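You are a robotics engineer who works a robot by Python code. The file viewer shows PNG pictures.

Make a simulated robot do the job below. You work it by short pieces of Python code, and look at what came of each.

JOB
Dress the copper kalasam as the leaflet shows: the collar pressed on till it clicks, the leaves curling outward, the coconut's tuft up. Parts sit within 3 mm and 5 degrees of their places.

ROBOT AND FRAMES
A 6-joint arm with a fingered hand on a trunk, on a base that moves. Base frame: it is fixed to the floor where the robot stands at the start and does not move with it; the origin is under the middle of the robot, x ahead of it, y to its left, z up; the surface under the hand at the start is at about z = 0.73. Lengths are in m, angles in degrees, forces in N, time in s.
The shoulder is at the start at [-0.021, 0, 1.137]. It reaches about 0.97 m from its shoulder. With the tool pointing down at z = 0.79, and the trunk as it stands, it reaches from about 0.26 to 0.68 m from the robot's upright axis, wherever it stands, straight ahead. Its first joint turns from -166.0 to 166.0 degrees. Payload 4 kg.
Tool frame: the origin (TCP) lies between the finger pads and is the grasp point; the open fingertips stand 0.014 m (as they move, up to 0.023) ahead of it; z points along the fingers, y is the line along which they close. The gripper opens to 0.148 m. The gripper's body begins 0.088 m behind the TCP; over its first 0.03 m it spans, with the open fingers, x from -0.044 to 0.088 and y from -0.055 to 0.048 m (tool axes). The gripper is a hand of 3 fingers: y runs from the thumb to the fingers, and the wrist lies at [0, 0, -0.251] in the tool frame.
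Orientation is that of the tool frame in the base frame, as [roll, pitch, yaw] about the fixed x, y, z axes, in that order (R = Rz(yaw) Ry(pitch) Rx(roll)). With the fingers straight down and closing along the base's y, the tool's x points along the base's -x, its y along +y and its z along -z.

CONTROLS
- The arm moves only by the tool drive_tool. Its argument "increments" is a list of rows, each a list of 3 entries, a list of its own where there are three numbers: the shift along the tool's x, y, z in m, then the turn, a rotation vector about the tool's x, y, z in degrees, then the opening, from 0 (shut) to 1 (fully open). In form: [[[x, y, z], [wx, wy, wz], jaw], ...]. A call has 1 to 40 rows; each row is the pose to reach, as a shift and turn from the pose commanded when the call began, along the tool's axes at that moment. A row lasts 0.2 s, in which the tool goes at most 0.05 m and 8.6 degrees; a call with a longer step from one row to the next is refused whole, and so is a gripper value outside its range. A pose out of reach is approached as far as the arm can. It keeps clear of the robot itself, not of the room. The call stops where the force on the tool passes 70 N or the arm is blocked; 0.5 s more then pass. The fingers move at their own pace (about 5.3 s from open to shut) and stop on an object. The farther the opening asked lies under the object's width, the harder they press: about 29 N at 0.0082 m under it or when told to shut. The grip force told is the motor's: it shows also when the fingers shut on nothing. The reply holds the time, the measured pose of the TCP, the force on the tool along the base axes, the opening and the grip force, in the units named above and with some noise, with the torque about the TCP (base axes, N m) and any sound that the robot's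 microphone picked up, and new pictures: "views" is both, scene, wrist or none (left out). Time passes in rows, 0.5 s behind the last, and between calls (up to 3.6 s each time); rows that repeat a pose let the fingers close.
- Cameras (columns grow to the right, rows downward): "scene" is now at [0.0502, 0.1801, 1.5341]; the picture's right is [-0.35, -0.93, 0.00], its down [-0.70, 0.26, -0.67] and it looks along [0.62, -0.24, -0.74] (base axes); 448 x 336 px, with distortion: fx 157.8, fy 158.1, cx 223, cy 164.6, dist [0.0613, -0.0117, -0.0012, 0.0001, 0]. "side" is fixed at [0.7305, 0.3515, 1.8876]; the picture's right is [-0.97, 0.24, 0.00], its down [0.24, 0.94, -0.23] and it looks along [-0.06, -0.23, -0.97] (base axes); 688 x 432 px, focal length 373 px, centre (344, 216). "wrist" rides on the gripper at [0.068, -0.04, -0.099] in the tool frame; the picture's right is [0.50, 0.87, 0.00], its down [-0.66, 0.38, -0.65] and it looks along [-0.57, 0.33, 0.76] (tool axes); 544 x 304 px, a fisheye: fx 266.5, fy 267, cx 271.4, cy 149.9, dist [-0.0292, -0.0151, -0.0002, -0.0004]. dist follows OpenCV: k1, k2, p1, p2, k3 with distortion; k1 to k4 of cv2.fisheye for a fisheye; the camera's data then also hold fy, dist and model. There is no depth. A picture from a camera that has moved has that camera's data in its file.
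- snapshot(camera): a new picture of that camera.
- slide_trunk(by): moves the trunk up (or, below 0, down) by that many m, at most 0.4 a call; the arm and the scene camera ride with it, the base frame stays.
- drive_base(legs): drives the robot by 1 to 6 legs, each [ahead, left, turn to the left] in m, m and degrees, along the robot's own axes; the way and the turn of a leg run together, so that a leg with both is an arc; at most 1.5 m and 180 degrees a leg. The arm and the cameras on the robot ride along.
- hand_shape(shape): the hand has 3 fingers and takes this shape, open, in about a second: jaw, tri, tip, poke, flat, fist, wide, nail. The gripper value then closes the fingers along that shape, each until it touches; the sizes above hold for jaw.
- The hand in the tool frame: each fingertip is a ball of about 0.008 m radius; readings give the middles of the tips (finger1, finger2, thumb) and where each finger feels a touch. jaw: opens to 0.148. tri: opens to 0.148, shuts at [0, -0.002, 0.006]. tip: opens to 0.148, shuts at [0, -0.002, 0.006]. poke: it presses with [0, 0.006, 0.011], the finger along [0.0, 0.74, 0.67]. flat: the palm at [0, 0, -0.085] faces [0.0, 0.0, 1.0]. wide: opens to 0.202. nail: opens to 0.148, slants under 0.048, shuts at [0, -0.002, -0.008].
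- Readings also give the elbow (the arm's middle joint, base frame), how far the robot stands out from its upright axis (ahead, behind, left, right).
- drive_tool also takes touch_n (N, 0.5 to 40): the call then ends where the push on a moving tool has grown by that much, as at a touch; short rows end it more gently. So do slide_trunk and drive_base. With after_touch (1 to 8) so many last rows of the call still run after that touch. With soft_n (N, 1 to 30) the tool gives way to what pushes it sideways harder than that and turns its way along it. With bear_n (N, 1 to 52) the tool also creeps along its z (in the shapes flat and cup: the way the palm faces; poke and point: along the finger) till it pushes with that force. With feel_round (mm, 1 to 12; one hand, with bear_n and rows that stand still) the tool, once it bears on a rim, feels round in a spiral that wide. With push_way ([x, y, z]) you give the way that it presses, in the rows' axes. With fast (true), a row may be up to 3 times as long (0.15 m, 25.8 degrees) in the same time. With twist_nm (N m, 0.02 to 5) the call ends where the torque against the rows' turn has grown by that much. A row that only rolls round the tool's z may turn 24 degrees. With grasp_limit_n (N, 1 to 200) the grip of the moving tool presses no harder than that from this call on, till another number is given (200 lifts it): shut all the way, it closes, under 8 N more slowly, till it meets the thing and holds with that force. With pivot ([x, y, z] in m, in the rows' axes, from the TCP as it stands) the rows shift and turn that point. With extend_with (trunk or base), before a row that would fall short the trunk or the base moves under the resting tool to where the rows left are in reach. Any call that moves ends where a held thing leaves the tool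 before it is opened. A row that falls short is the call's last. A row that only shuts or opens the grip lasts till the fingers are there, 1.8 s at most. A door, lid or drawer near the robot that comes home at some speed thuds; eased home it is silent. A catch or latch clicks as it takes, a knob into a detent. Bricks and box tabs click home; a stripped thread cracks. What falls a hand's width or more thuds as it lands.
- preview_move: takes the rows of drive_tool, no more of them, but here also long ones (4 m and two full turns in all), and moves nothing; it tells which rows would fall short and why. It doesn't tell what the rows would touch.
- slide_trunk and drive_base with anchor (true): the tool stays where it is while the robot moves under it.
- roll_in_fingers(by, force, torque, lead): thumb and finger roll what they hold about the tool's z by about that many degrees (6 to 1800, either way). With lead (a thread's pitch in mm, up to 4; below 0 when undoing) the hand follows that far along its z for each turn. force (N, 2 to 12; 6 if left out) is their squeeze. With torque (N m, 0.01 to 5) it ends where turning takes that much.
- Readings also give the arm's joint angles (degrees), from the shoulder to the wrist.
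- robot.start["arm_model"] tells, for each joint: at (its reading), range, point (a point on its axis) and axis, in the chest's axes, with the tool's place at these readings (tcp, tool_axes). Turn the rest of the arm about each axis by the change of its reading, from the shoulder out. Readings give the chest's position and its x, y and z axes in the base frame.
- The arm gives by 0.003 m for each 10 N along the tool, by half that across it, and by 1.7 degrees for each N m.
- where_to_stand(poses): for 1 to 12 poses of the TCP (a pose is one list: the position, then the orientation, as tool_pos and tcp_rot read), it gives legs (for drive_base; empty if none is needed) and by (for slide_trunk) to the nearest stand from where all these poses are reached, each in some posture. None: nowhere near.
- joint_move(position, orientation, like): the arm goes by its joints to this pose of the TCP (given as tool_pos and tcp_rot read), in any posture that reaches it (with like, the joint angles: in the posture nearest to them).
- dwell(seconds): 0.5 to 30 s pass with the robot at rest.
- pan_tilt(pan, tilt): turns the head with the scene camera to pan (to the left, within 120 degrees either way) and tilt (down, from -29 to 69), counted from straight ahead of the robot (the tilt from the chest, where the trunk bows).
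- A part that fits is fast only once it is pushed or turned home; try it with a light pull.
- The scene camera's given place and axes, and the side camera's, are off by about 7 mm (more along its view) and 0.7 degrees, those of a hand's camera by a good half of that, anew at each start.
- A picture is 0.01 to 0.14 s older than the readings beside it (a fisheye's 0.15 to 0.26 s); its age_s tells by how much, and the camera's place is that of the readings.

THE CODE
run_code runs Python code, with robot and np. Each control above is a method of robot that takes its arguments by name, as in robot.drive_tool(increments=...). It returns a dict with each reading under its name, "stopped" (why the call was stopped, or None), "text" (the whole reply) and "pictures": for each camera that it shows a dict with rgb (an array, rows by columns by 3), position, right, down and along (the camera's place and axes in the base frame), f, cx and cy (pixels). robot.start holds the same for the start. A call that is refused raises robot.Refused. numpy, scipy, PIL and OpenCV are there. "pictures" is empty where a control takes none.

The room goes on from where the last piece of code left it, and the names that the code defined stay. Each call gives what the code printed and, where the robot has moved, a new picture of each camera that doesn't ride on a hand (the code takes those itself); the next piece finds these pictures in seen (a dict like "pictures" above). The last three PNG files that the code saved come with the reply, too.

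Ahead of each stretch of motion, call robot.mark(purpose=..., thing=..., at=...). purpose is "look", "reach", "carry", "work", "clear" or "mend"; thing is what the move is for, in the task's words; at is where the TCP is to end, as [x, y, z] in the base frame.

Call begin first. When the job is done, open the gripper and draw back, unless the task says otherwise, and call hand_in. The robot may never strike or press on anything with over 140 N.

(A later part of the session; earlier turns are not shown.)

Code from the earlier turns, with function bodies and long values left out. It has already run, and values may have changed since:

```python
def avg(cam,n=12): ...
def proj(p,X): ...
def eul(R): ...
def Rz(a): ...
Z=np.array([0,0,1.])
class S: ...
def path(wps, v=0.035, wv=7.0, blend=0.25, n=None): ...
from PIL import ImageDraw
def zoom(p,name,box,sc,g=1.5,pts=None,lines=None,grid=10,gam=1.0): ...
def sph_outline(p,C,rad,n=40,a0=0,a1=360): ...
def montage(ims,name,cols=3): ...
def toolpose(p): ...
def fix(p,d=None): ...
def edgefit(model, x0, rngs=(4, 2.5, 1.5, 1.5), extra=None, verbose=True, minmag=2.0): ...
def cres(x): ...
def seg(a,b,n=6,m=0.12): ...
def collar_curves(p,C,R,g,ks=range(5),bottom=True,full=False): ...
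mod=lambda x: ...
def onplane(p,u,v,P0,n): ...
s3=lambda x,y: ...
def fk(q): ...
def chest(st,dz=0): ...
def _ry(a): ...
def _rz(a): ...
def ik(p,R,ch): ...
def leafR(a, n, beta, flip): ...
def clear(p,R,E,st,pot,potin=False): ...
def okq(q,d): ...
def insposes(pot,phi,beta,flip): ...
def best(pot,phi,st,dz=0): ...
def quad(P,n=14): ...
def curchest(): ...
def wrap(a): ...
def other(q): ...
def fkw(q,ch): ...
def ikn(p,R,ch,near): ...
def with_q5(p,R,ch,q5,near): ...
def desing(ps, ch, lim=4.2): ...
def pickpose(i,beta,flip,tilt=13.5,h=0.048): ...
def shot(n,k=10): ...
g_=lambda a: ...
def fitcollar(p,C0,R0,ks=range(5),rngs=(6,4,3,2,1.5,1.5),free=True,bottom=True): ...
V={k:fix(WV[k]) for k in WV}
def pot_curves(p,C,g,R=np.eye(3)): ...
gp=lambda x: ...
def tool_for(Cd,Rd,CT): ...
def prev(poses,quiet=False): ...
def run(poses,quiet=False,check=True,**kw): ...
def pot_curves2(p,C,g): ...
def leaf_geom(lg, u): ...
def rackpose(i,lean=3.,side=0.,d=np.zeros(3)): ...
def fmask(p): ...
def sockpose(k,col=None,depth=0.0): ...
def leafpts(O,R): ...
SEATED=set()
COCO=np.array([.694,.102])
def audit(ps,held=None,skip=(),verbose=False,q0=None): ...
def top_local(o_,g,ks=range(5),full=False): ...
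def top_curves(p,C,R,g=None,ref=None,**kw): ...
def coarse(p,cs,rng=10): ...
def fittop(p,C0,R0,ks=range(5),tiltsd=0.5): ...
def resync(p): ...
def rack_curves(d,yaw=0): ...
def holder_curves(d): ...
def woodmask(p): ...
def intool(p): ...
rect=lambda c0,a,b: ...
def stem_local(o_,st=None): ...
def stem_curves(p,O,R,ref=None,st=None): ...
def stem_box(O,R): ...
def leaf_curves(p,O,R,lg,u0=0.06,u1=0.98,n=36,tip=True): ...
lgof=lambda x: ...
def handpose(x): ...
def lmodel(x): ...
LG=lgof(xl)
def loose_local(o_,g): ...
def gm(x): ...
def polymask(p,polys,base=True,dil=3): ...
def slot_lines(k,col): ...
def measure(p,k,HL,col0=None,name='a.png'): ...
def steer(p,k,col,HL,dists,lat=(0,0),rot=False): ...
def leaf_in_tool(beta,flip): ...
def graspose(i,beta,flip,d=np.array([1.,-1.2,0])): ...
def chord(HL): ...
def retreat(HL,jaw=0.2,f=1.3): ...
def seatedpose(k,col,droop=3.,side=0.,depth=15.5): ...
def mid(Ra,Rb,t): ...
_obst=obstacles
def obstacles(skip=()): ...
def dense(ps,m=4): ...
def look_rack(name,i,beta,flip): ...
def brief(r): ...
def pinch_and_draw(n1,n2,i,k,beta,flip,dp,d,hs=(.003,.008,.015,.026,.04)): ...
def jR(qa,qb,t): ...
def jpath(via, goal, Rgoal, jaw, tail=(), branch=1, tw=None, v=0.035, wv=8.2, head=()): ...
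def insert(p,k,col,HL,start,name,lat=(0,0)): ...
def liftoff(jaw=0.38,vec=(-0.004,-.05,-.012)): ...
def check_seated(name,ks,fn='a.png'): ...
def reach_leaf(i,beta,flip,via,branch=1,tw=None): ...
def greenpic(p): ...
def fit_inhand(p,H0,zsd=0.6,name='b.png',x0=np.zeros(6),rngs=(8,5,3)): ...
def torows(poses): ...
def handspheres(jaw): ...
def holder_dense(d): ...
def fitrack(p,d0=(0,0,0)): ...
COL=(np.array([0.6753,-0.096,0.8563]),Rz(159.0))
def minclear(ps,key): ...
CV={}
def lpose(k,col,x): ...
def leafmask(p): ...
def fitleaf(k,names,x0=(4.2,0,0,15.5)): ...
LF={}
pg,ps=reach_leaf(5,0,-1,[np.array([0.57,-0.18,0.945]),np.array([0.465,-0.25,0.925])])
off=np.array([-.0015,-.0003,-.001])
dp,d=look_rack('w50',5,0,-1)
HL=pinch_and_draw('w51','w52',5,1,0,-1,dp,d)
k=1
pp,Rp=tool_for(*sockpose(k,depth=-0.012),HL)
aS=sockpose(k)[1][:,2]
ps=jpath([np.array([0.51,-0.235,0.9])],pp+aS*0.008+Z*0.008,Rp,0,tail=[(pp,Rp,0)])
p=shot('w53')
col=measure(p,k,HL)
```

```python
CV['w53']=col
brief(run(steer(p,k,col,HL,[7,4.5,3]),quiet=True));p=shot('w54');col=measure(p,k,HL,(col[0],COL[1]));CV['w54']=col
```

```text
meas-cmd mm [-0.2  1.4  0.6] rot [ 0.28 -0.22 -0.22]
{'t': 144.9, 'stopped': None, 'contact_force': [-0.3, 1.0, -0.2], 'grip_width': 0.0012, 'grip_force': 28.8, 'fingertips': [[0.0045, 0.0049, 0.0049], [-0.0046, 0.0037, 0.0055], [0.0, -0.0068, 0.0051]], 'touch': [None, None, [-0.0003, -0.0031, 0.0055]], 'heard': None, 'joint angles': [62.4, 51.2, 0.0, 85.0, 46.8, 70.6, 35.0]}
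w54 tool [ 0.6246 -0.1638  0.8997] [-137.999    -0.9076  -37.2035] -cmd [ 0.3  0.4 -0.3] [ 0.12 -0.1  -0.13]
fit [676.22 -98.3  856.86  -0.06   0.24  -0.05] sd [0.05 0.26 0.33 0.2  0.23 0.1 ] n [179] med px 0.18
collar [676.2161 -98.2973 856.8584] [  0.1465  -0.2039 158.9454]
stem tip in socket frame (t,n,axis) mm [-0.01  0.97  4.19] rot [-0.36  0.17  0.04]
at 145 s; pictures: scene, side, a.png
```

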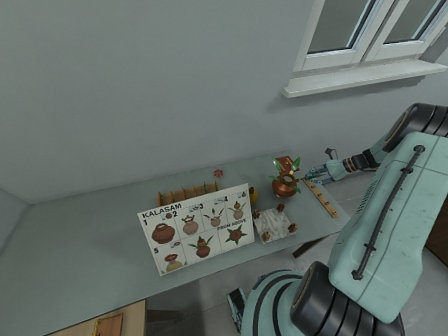

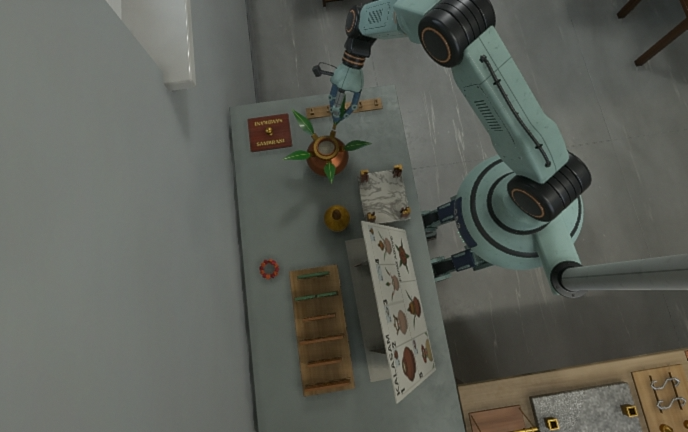

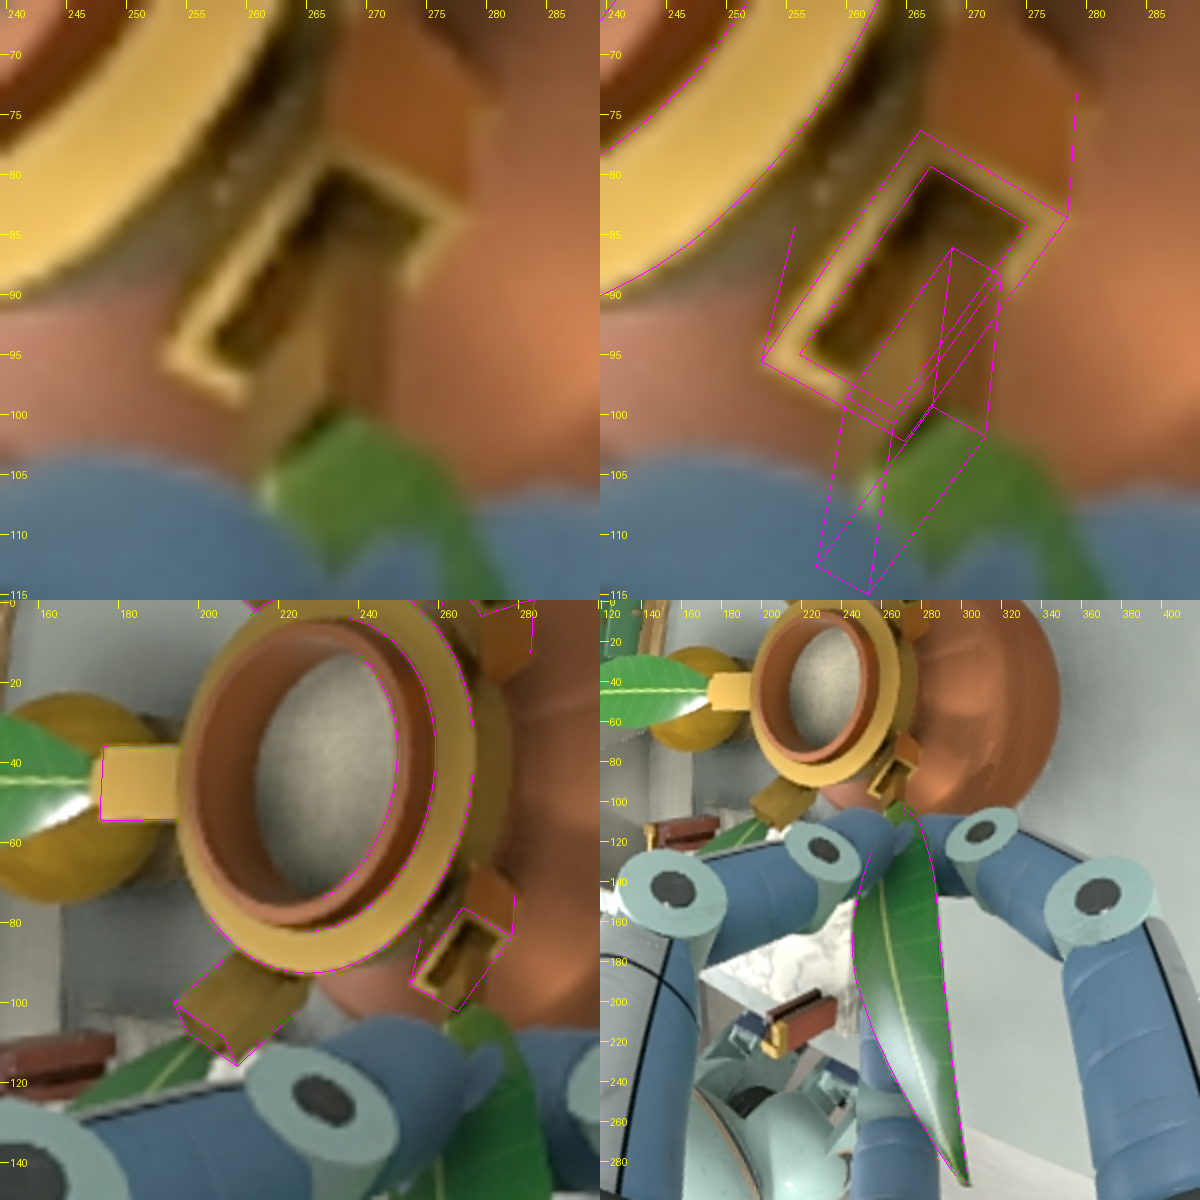

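```python
p,col=insert(p,k,col,HL,2.5,'w55',lat=(0,-0.1));CV['w55']=col
```

```text
meas-cmd mm [-2.8 -1.6  2.6] rot [ 0.28 -0.22 -0.22]
synced; stopped: stopped in row 13: the force on the tool changed by as much as was asked; the commanded pose now lies on the row's line, as far along as the tool got
{'t': 148.1, 'stopped': "stopped in row 13: the force on the tool changed by as much as was asked; the commanded pose now lies on the row's line, as far along as the tool got", 'contact_force': [-0.6, -1.3, -0.4], 'grip_width': 0.0012, 'grip_force': 29.0, 'fingertips': [[0.0045, 0.0049, 0.0049], [-0.0046, 0.0037, 0.0055], [0.0, -0.0068, 0.0051]], 'touch': [None, None, [-0.0003, -0.0029, 0.0052]], 'heard': None, 'joint angles': [61.0, 52.3, 0.0, 85.9, 48.0, 68.6, 34.1]}
w55 tool [ 0.6333 -0.1533  0.8842] [-137.9545   -1.0301  -37.1103] -cmd [ 1.9  0.2 -0.1] [ 0.08 -0.23 -0.03]
fit [676.42 -98.06 857.01  -0.     0.24   0.21] sd [0.05 0.2  0.23 0.18 0.16 0.11] n [179] med px 0.17
collar [676.4166 -98.0612 857.0067] [  0.085   -0.22   159.2085]
stem tip in socket frame (t,n,axis) mm [ -0.03   0.16 -16.32] rot [-0.35  0.39  0.01]
at 148 s; pictures: scene, side, a.png
```

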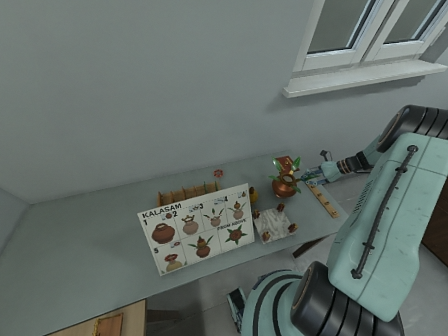

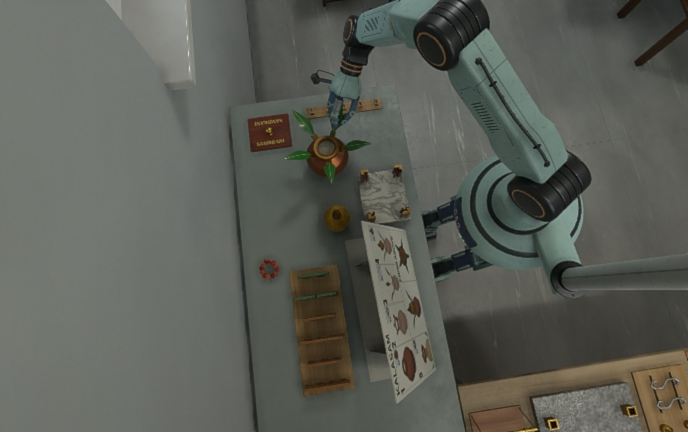

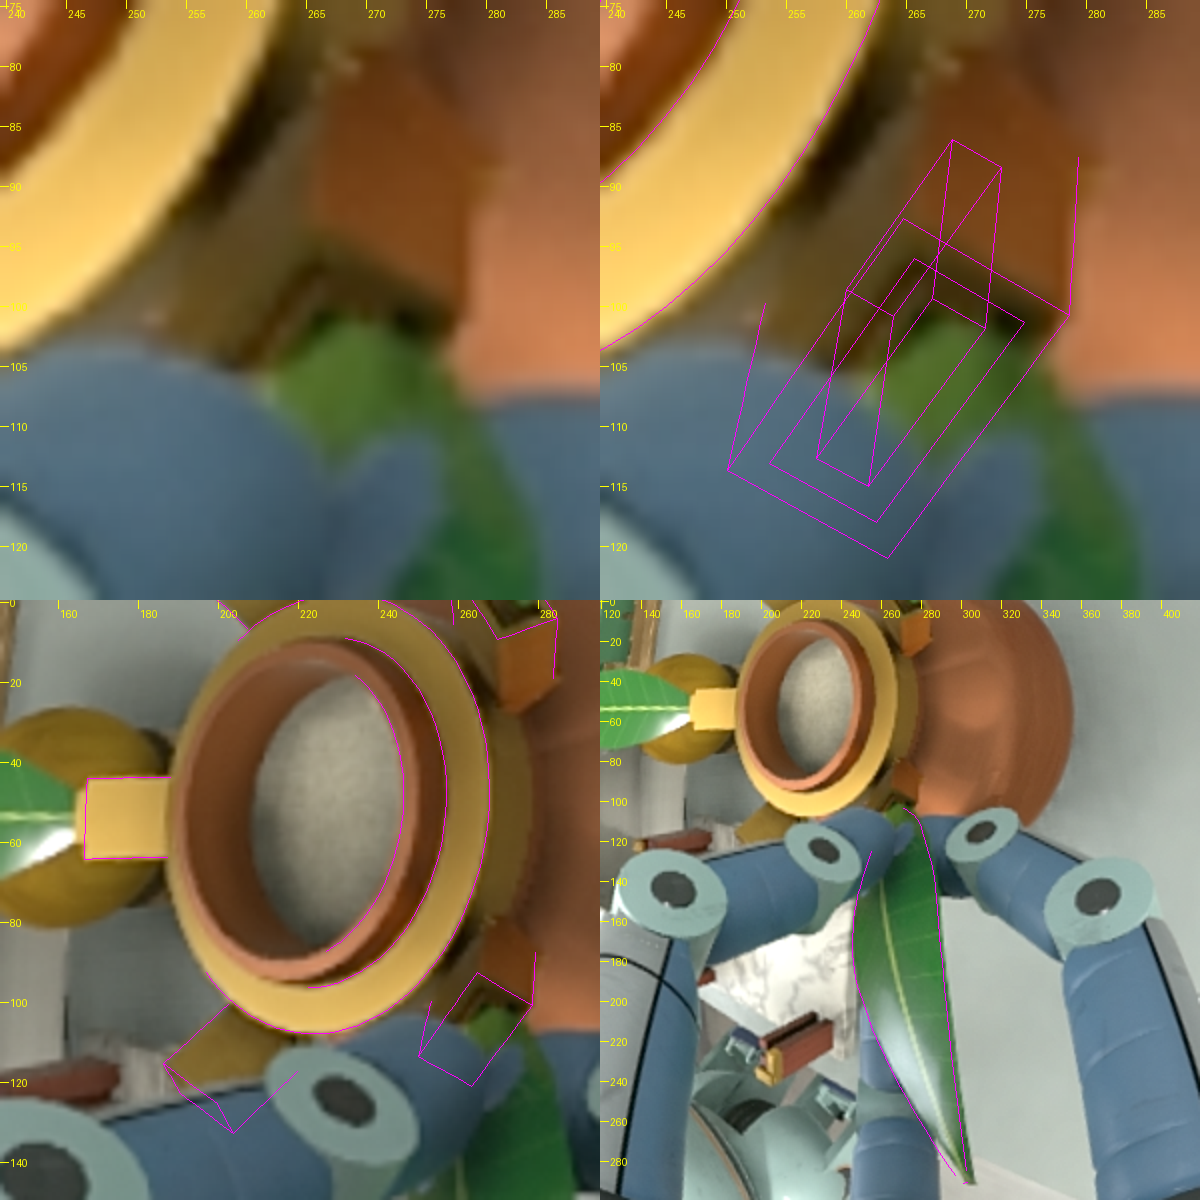

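```python
COL=(np.array([0.6763,-0.098,0.857]),Rz(159.05))
SEATED.add(1);resync(p);ps=liftoff();print(minclear(dense(ps)[7:],'S1'));audit(dense(ps)[3:])
assert minclear(dense(ps)[7:],'S1')>0.003
robot.mark(purpose='clear',thing='leaf',at=list(map(float,ps[-1][0])));brief(run(ps,quiet=True));p=check_seated('w56',[0,1,2,3,4])
fmask(p);CV['w56']=fittop(p,*COL)
for k_,names in [(0,['w49','w56']),(1,['w56']),(2,['w42','w41','w56']),(3,['w42','w48','w49','w41']),(4,['w42','w46','w49','w41','w53','w55','w56'])]:
    LF[k_]=fitleaf(k_,names,LF.get(k_,(4.5,0,0,15.5)));print(k_,'total',np.linalg.norm(LF[k_][:3]).round(2))
```

```text
0.007493117467566694
rows 21 max step [0. 1. 0. 0. 0. 0. 0.] min [59. 46.  0. 86. 48. 69. 34.] max [61. 52.  0. 90. 49. 69. 37.] end [59. 46.  0. 90. 49. 69. 37.]
close: [('hand', 'S1', 7, 10), ('hand', 'pot', 24, 0), ('hand', 'S0', 31, 15), ('hand', 'S2', 34, 13)]
meas-cmd mm [1.4 0.3 0.1] rot [ 0.2   0.01 -0.19]
{'t': 150.8, 'stopped': None, 'contact_force': [-0.6, 0.5, -0.3], 'grip_width': 0.0563, 'grip_force': 0.0, 'fingertips': [[0.0308, 0.018, 0.006], [-0.0314, 0.0173, 0.0058], [-0.0003, -0.0356, 0.0059]], 'touch': None, 'heard': None, 'joint angles': [58.9, 45.7, 0.0, 90.7, 48.7, 68.7, 36.6]}
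w56 tool [ 0.6499 -0.1274  0.9268] [-137.9237   -0.8841  -37.1447] -cmd [ 2.8 -0.2  0.3] [ 0.11  0.1  -0.03]
fit [678.22 -97.49 857.68  -0.29   0.48   0.34] sd [0.04 0.11 0.19 0.22 0.19 0.09] n [238] med px 0.16
fit [ 4.37 -0.68 -0.49 15.26] sd [0.25 0.16 0.31 0.14] n [82, 71] med px 0.25
0 total 4.45
fit [ 4.94  3.31 -0.47 15.23] sd [0.89 0.48 0.69 0.36] n [72] med px 0.17
1 total 5.97
fit [ 4.71  0.81  1.71 15.26] sd [0.36 0.19 0.94 0.26] n [57, 62, 13] med px 0.21
2 total 5.07
fit [ 4.42  1.14  0.1  15.5 ] sd [0.1  0.07 0.36 0.12] n [77, 83, 81, 78] med px 0.25
3 total 4.56
fit [ 4.72  3.36 -0.17 15.08] sd [0.09 0.06 0.24 0.11] n [21, 31, 80, 81, 69, 76, 64] med px 0.32
4 total 5.8
at 151 s; pictures: scene, side, a.png
```

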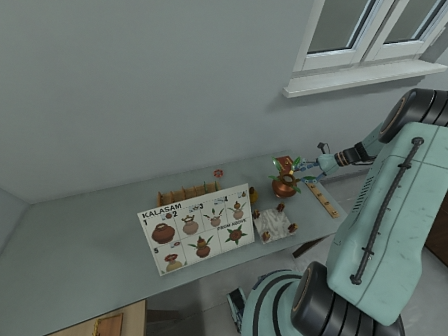

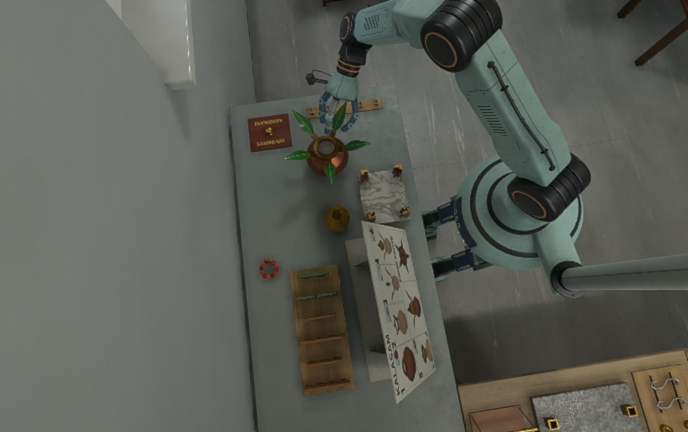

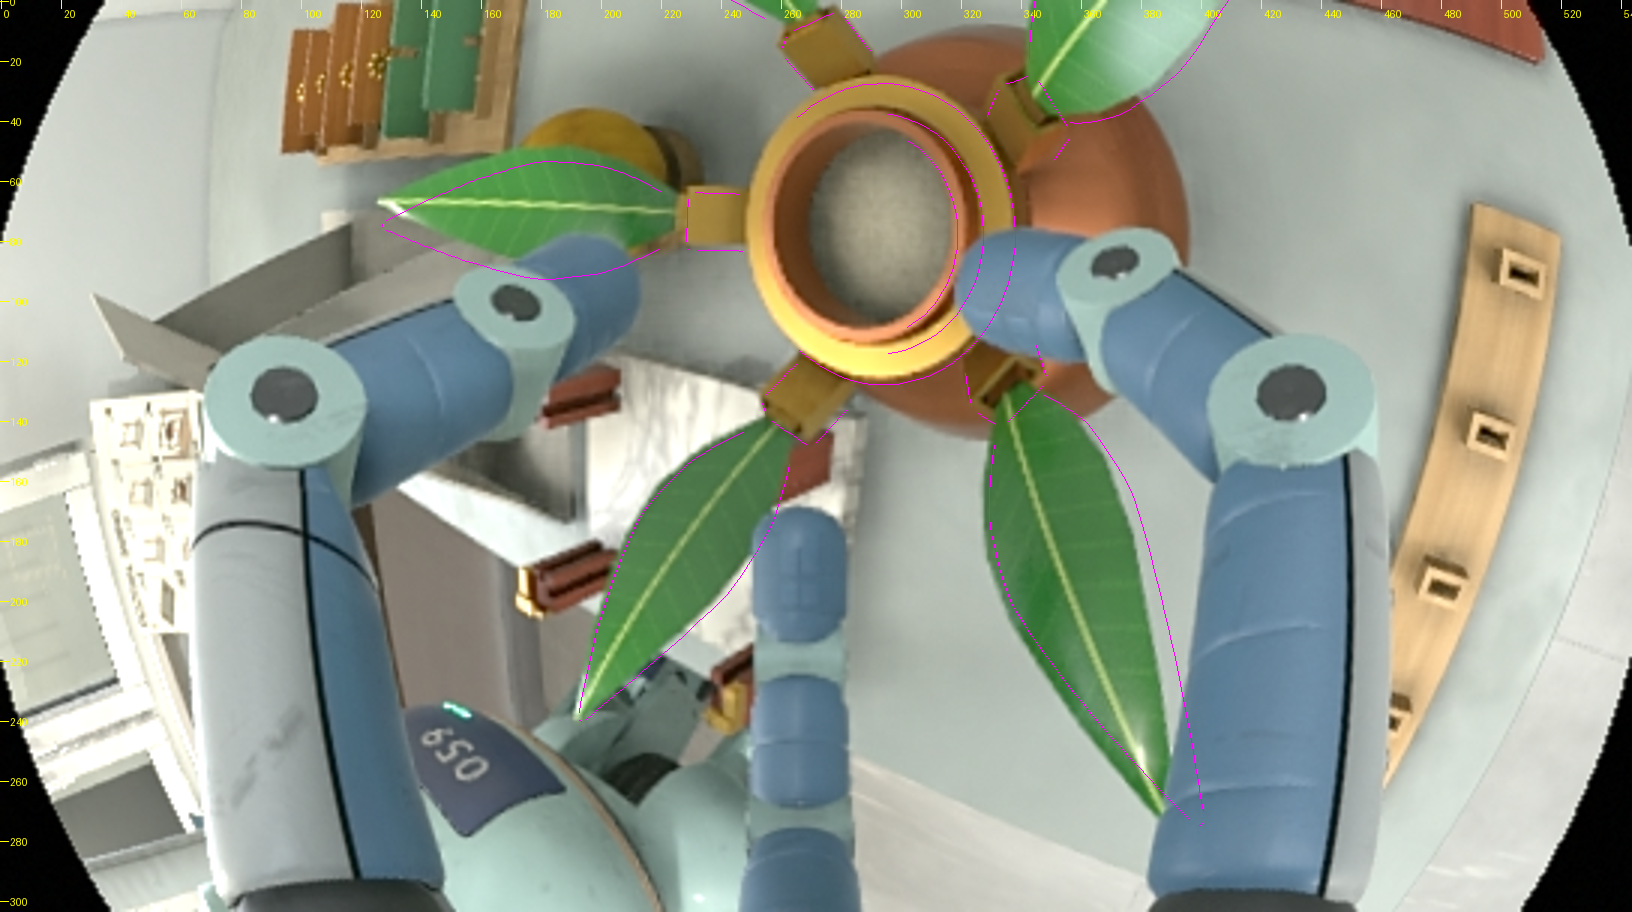

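```python
for n in ['w41','w49','w53','w56']:
    leafmask(V[n]);c_=(CV[n][0],Rz(159.1))
    edgefit(lambda x:[(V[n],leaf_curves(V[n],*lpose(4,c_,x),LG,.1,.98,40))],LF[4],rngs=(3,2,1.5),extra=lambda x:[(x[0]-4.6)/.2,x[2]/2,(x[3]-15.3)/.5])
def leaf_edge(k,col,x,u,s):
    O,R=lpose(k,col,x);c_,nn,w_=leaf_geom(LG,np.atleast_1d(u));return O+(c_+np.outer(w_*s,[1,0,0]))*1e-3@R.T,nn@R.T,R
def ball_at_edge(k,col,x,u,s,r=0.008,below=0.0):
    E,nn,R=leaf_edge(k,col,x,[u-.02,u,u+.02],s);tg=E[2]-E[0];o=np.cross(nn[1],tg);o/=np.linalg.norm(o);o*=np.sign(o@R[:,0])*s
    return E[1]+o*np.sqrt(r*r-below**2)+nn[1]*below,o
col=(CV['w56'][0],Rz(159.1));COL=col
def obstacles(skip=()):
    O=_obst(skip)
    for k in SEATED:
        if 'S%d'%k in O: P_=leafpts(*lpose(k,COL,LF[k]));O['S%d'%k]=np.c_[P_,np.full(len(P_),.0008)]
    return O
tip2=np.array([-0.0313,0.0177,0.006]);tp,tR=toolpose(p)
B,o=ball_at_edge(1,col,LF[1],.72,1,below=.001);B0,_=ball_at_edge(1,col,[4.6,0,0,15.3],.72,1,below=.001)
print('contact in tool',tR.T@(B-tp)*1e3,'normal',tR.T@o,'push',tR.T@(B0-B)*1e3)
P1=B+o*.004-tR@tip2;print(P1,tR.T@(P1-tp)*1e3)
ps=path([(P1,None,None)],v=.022);audit(dense(ps));audit([(B0-tR@tip2,S.R,S.jaw)])
pT=intool(p);zoom(pT,'a.png',(230,150,300,230),10,lines=[sph_outline(pT,tip2,.008)],g=2,gam=.8)
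```

```text
fit [ 4.59  3.11 -0.39 15.12] sd [0.19 0.15 0.31 0.17] n [82] med px 0.15
fit [ 3.25  3.17  1.   15.24] sd [0.35 0.16 0.46 0.26] n [81] med px 0.16
fit [ 4.52  3.55 -2.01 15.87] sd [0.24 0.25 1.36 0.28] n [81] med px 0.28
fit [ 3.7   3.4   0.51 15.15] sd [0.4  0.27 1.3  0.31] n [67] med px 0.18
contact in tool [-20.7053  63.9107 -30.9155] normal [-0.978   0.0603 -0.1997] push [ 4.6398 -0.1826 -1.1789]
[ 0.6192 -0.1791  0.9238] [  6.6827  46.4518 -37.7145]
rows 16 max step [0. 0. 0. 1. 0. 0. 1.] min [59. 46.  0. 82. 45. 69. 37.] max [64. 50.  0. 91. 49. 74. 37.] end [64. 50.  0. 82. 45. 74. 37.]
close: [('hand', 'S1', 3, 13), ('hand', 'S0', 34, 0), ('hand', 'S2', 38, 0)]
rows 1 max step [ 4.  6.  0. 11.  4.  6.  2.] min [59. 46.  0. 80. 45. 69. 37.] max [63. 51.  0. 91. 49. 75. 38.] end [63. 51.  0. 80. 45. 75. 38.]
close: [('hand', 'S1', -4, 0)]
at 151 s; pictures: a.png
```

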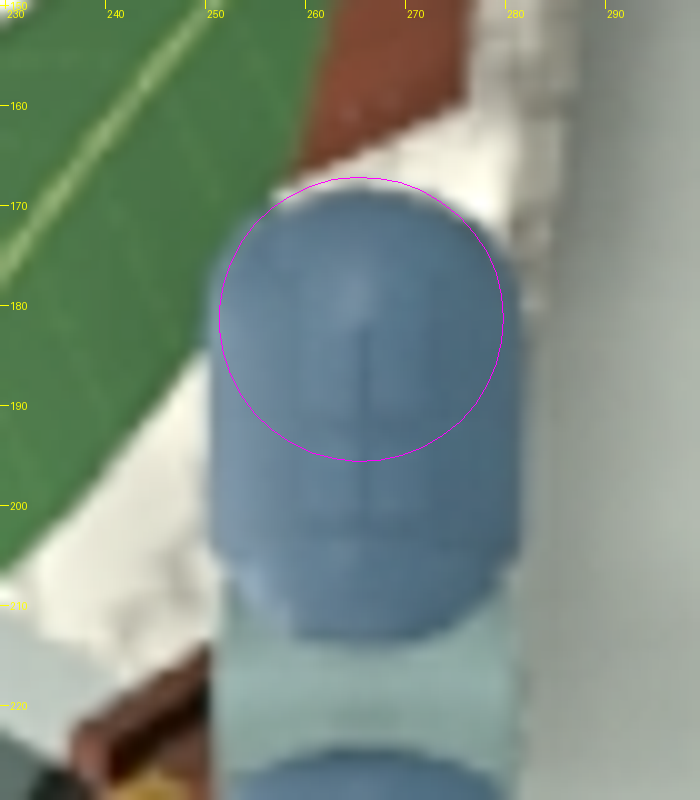

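```python
robot.mark(purpose='mend',thing='leaf',at=list(map(float,B0-tR@tip2)))
brief(run(ps,quiet=True));p=shot('w57');fmask(p);CV['w57']=fittop(p,*COL)
def fit1(n,k,x0,dsd=.25):
    leafmask(V[n]);c_=(CV[n][0],Rz(159.1))
    return edgefit(lambda x:[(V[n],leaf_curves(V[n],*lpose(k,c_,[4.6+x[0],*x[1:]]),LG,.1,.98,40))],[0,*x0[1:]],rngs=(6,4,3,2,1.5),extra=lambda x:[x[0]/dsd/4]*16+[x[2]/1.5,(x[3]-15.3)/.5])+[4.6,0,0,0]
x=fit1('w57',1,LF[1]);col=(CV['w57'][0],Rz(159.1));tp,tR=toolpose(p)
B,o=ball_at_edge(1,col,x,.72,1,below=.001);B0,_=ball_at_edge(1,col,[4.6,0,0,15.3],.72,1,below=.001)
print('to contact',(tR.T@(B-tp)-tip2)*1e3,'to straight',(tR.T@(B0-tp)-tip2)*1e3)
zoom(p,'a.png',(0,0,544,304),3,grid=20,g=2,gam=.8,lines=leaf_curves(p,*lpose(1,col,x),LG)+top_curves(p,*CV['w57']))
```

```text
meas-cmd mm [-3.9  0.1 -1.7] rot [ 0.09 -0.09 -0.05]
{'t': 151.9, 'stopped': None, 'contact_force': [-0.4, 1.0, 0.5], 'grip_width': 0.0563, 'grip_force': 0.0, 'fingertips': [[0.0308, 0.018, 0.006], [-0.0314, 0.0173, 0.0058], [-0.0003, -0.0356, 0.0059]], 'touch': None, 'heard': None, 'joint angles': [64.1, 50.3, 0.0, 82.6, 45.1, 73.8, 36.6]}
w57 tool [ 0.6162 -0.1794  0.9232] [-137.9375   -0.9245  -37.1191] -cmd [-3.  -0.3 -0.5] [-0.04 -0.02  0.03]
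fit [ 672.16 -102.34  857.16   -0.11    0.29    0.04] sd [0.06 0.27 0.35 0.19 0.24 0.11] n [178] med px 0.16
fit [-0.14  3.35 -0.39 15.82] sd [0.21 0.25 0.31 0.34] n [73] med px 0.16
to contact [ 4.1877  3.2213 -2.4099] to straight [ 8.8339  3.6409 -4.0649]
at 152 s; pictures: scene, side, a.png
```

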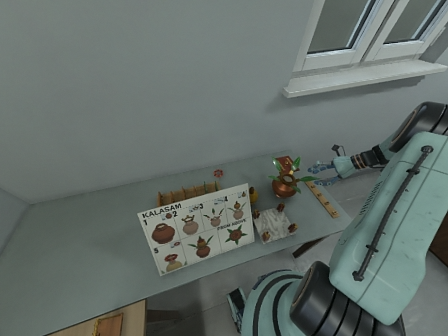

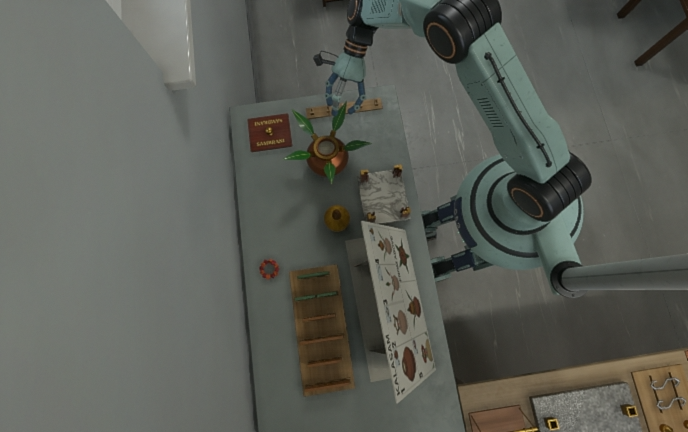

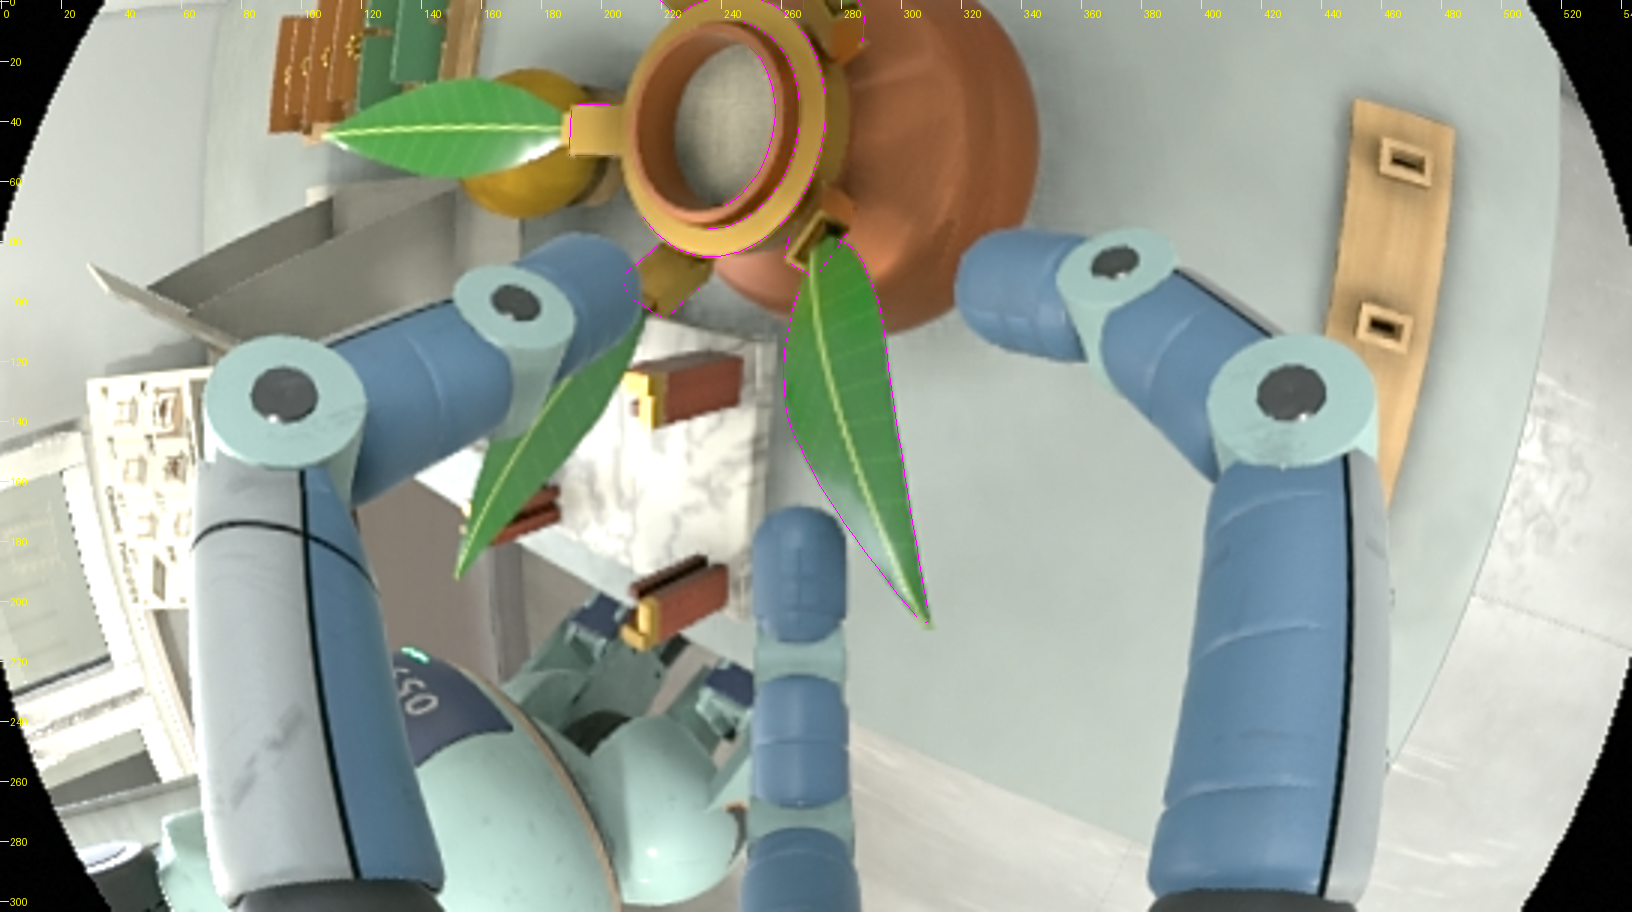

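```python
ps=[(S.p+S.R@np.array(v)*1e-3,S.R,S.jaw) for v in[(1.5,2,-1),(4,3.3,-2),(6,3.3,-2.5),(7.5,3.3,-2.8),(8.4,3.3,-3)]]
brief(run(ps,quiet=True));p=shot('w58');fmask(p);CV['w58']=fittop(p,*col)
x=fit1('w58',1,[4.6,1,0,15.5],dsd=1);col=(CV['w58'][0],Rz(159.1));tp,tR=toolpose(p);fit1('w58',1,x)
B,o=ball_at_edge(1,col,x,.72,1,below=.001);B0,_=ball_at_edge(1,col,[4.6,0,0,15.3],.72,1,below=.001)
print('to contact',(tR.T@(B-tp)-tip2)*1e3,'to straight',(tR.T@(B0-tp)-tip2)*1e3)
zoom(p,'a.png',(160,0,380,230),5,grid=20,g=2,gam=.8,lines=leaf_curves(p,*lpose(1,col,[4.6,0,0,15.5]),LG)+top_curves(p,*CV['w58']))
```

```text
meas-cmd mm [-2.9 -0.8  0.5] rot [-0.05 -0.11  0.05]
{'t': 153.2, 'stopped': None, 'contact_force': [-1.3, -0.2, 0.2], 'grip_width': 0.0563, 'grip_force': 0.0, 'fingertips': [[0.0308, 0.018, 0.006], [-0.0314, 0.0173, 0.0058], [-0.0003, -0.0356, 0.0059]], 'touch': None, 'heard': None, 'joint angles': [64.0, 51.4, 0.0, 79.8, 44.8, 74.9, 37.9]}
w58 tool [ 0.6202 -0.1882  0.9257] [-137.9201   -0.8922  -37.1079] -cmd [-2.9 -0.5  1.8] [-0.   -0.01  0.04]
fit [675.51 -98.54 859.99   0.05   0.16  -0.03] sd [0.07 0.29 0.33 0.2  0.19 0.13] n [181] med px 0.16
fit [-0.18  0.9  -0.51 15.96] sd [0.29 0.39 0.36 0.54] n [64] med px 0.14
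fit [-0.07  1.04 -0.58 16.13] sd [0.19 0.27 0.32 0.39] n [64] med px 0.15
to contact [-0.7092 -4.2649  2.9332] to straight [ 0.6428 -3.8606  2.0328]
at 153 s; pictures: scene, side, a.png
```

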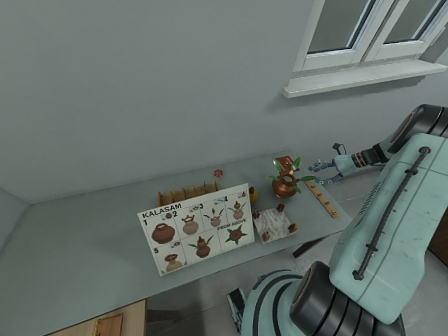

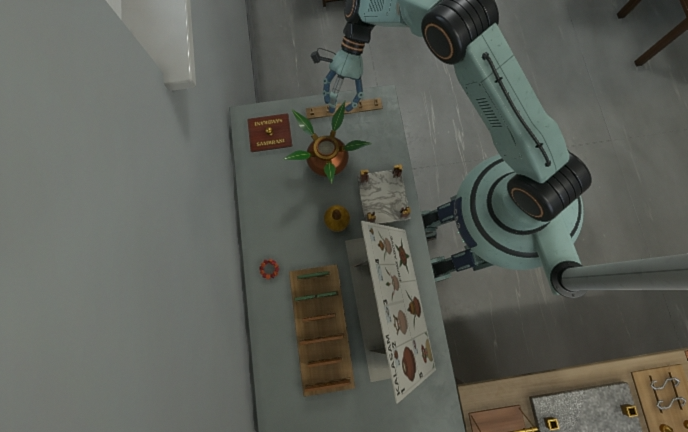

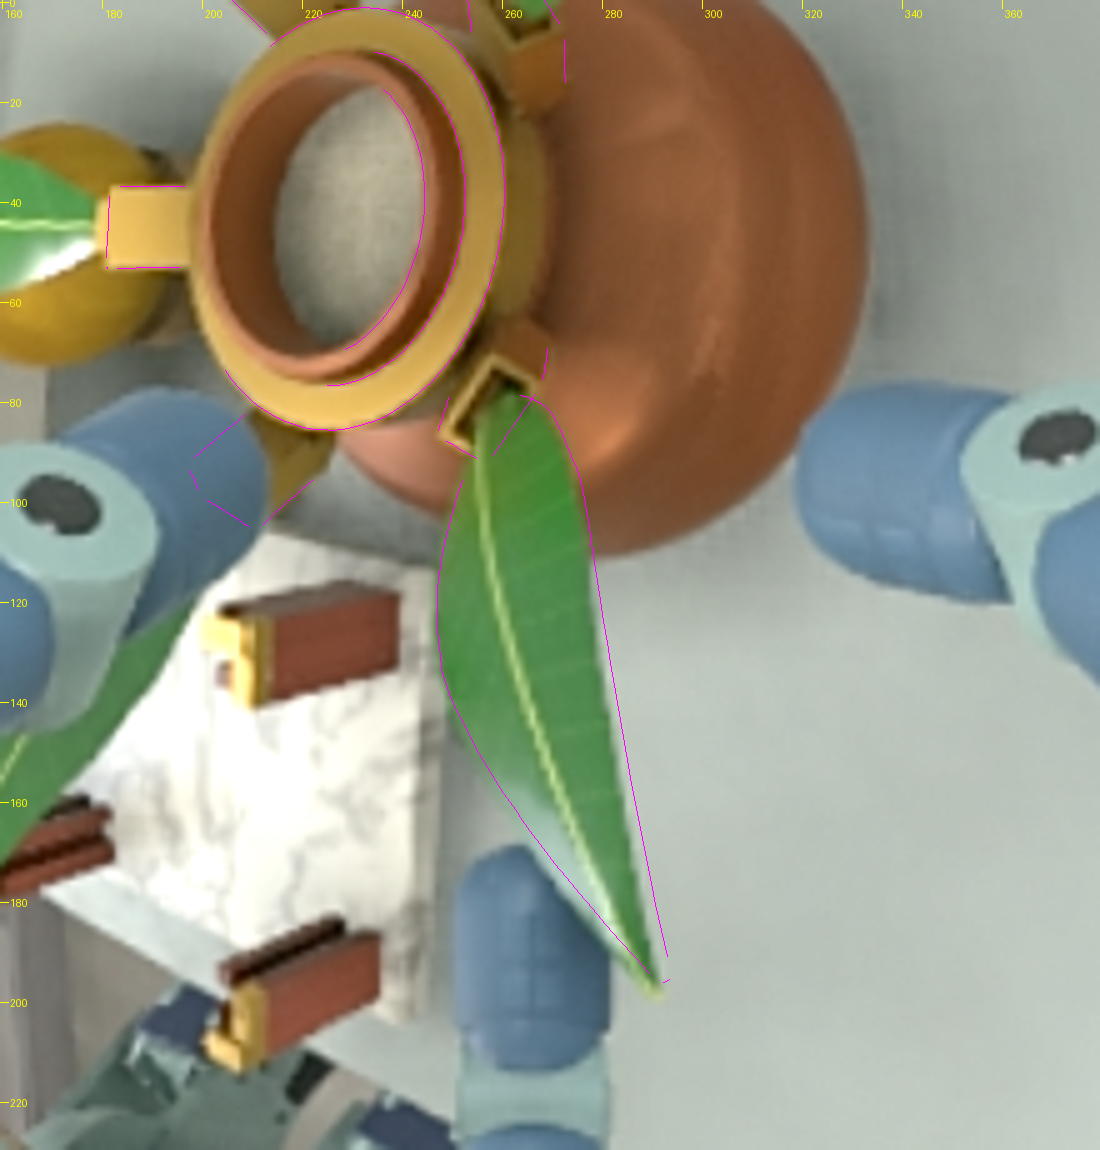

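```python
ps=[(S.p+S.R@np.array(v)*1e-3,S.R,S.jaw) for v in[(0.8,0,0),(1.3,0,0),(1.0,-.2,0),(-3,-.5,0),(-7,-4,0),(-9,-14,2),(-9,-24,6),(-9,-28,8)]]
brief(run(ps,quiet=True));p=shot('w59');fmask(p);CV['w59']=fittop(p,*col)
x=fit1('w59',1,[4.6,.5,0,15.5]);col=(CV['w59'][0],Rz(159.1));fit1('w59',4,LF[4]);fit1('w59',0,LF[0])
zoom(p,'a.png',(0,0,544,304),3,grid=20,g=2,gam=.8,lines=sum([leaf_curves(p,*lpose(k_,col,[4.6,0,0,15.5]),LG) for k_ in range(5)],[])+top_curves(p,*CV['w59']))
```

```text
meas-cmd mm [-1.7  1.5  0.3] rot [-0.05 -0.11  0.05]
{'t': 155.3, 'stopped': None, 'contact_force': [-0.1, -0.6, -0.2], 'grip_width': 0.0563, 'grip_force': 0.0, 'fingertips': [[0.0308, 0.018, 0.006], [-0.0314, 0.0173, 0.0058], [-0.0003, -0.0356, 0.0059]], 'touch': None, 'heard': None, 'joint angles': [62.2, 47.3, 0.0, 85.6, 46.1, 72.8, 37.6]}
w59 tool [ 0.6297 -0.16    0.9383] [-137.895    -0.9387  -37.1668] -cmd [-1.9  1.3  1.7] [-0.01 -0.06 -0.02]
fit [676.02 -96.28 858.19   0.04   0.25   0.19] sd [0.06 0.19 0.28 0.2  0.21 0.12] n [231] med px 0.17
fit [ 0.22 -0.21 -0.54 15.66] sd [0.23 0.18 0.4  0.27] n [75] med px 0.14
fit [-0.39  3.04 -0.7  15.09] sd [0.27 0.23 1.15 0.25] n [80] med px 0.17
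fit [-0.16 -0.31  0.01 14.69] sd [0.25 0.17 0.46 0.24] n [76] med px 0.15
at 155 s; pictures: scene, side, a.png
```

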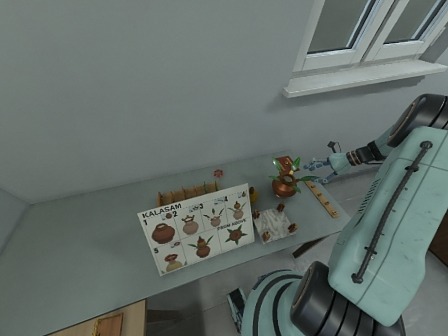

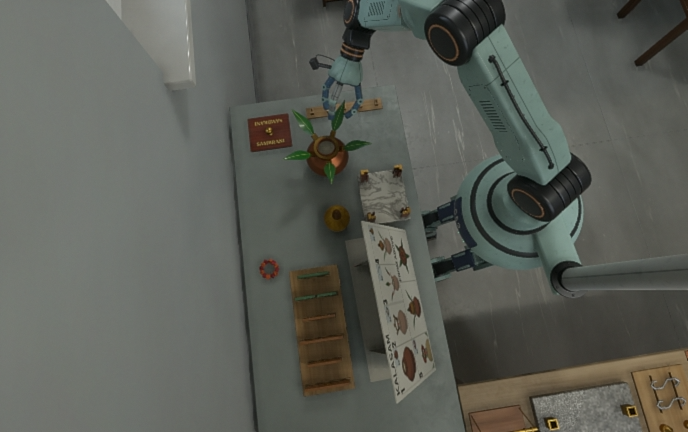

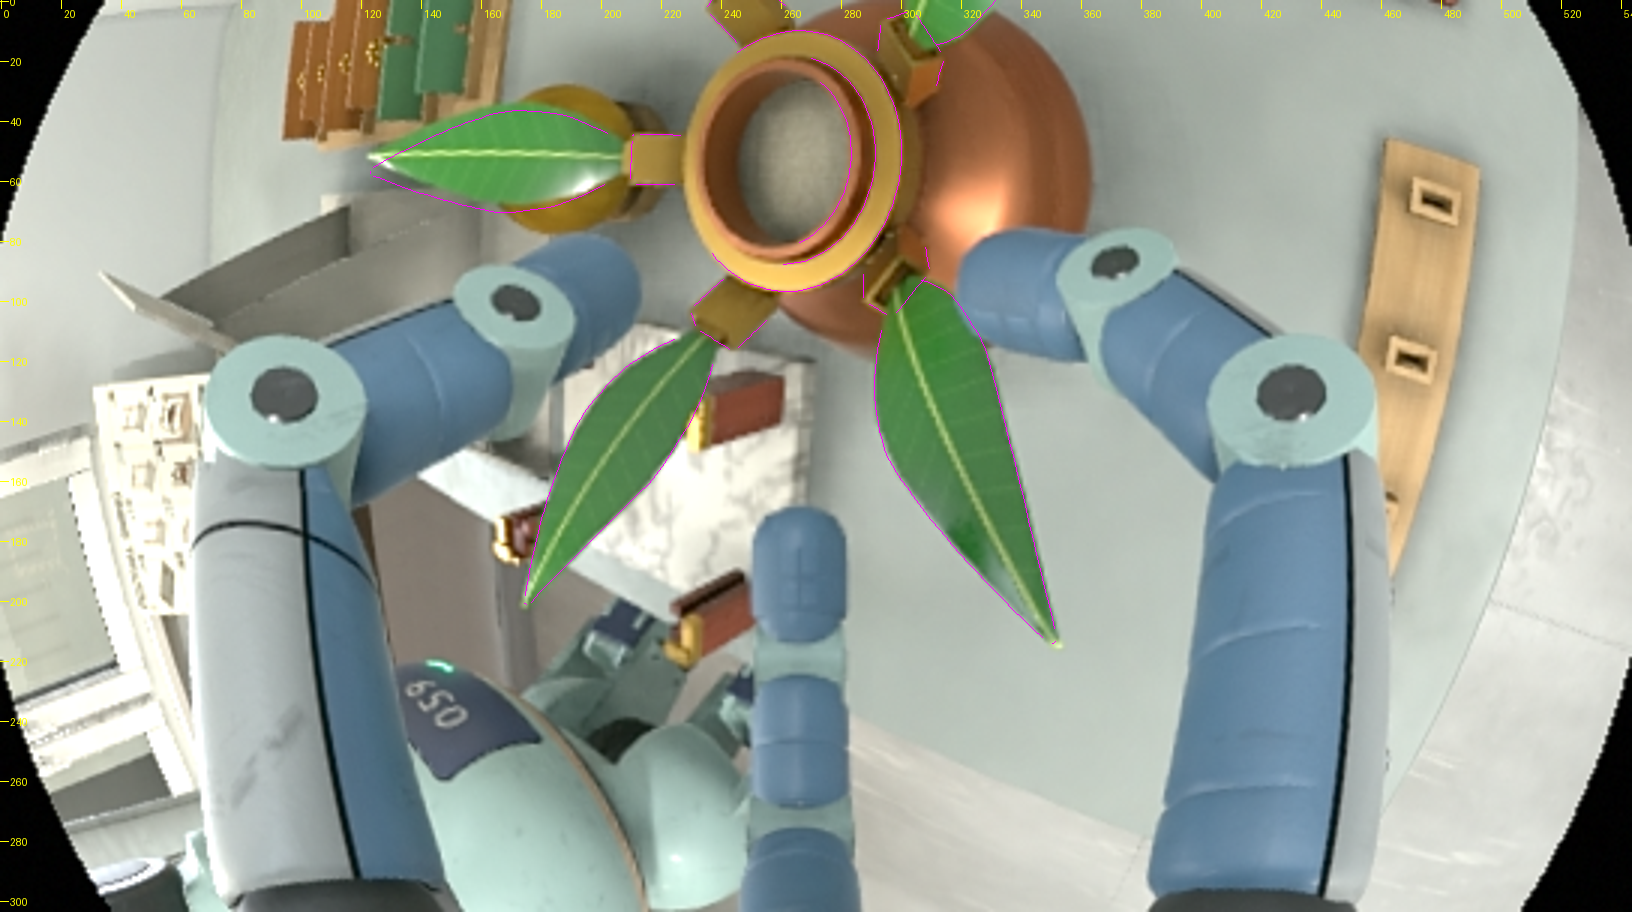

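```python
LF[1]=x;COL=(np.array([0.676,-0.0968,0.8575]),Rz(159.1));resync(p)
sd=fix(avg('side',16));sc=fix(avg('scene',16));V['sd5']=sd;V['sc5']=sc
Cc=np.array([*COCO,.795]);ims=[];names=[]
for n,q in V.items():
    u,v=proj(q,Cc)[0];h,w=q['rgb'].shape[:2];dist=np.linalg.norm(Cc-q['position'])
    if 15<u<w-15 and 15<v<h-15 and (Cc-q['position'])@q['along']>0.1:
        rr=int(q['f']*0.085/dist)+2
        I=zoom(q,None,(int(u)-rr,int(v)-rr,int(u)+rr,int(v)+rr),4,grid=0,g=1.8,gam=.8).resize((260,260));ImageDraw.Draw(I).text((4,4),n,fill='red');ims.append(I);names.append(n)
print(names);montage(ims,'a.png',7)
u,v=proj(sc,np.array([.58,.37,.87]))[0].astype(int);zoom(sc,'b.png',(u-65,v-50,u+65,v+50),10,grid=0)
```

```text
['w0', 'w18', 'w27', 'w28', 'w29', 'w34', 'w35', 'w36', 'w37', 'w38', 'w39', 'w40', 'w41', 'w43', 'w44', 'w45', 'w46', 'w47', 'w48', 'w49', 'w50', 'w51', 'w52', 'w53', 'w54', 'w55', 'w56', 'w57', 'w58', 'w59', 'sd5', 'sc5']
at 155 s; pictures: a.png, b.png
```

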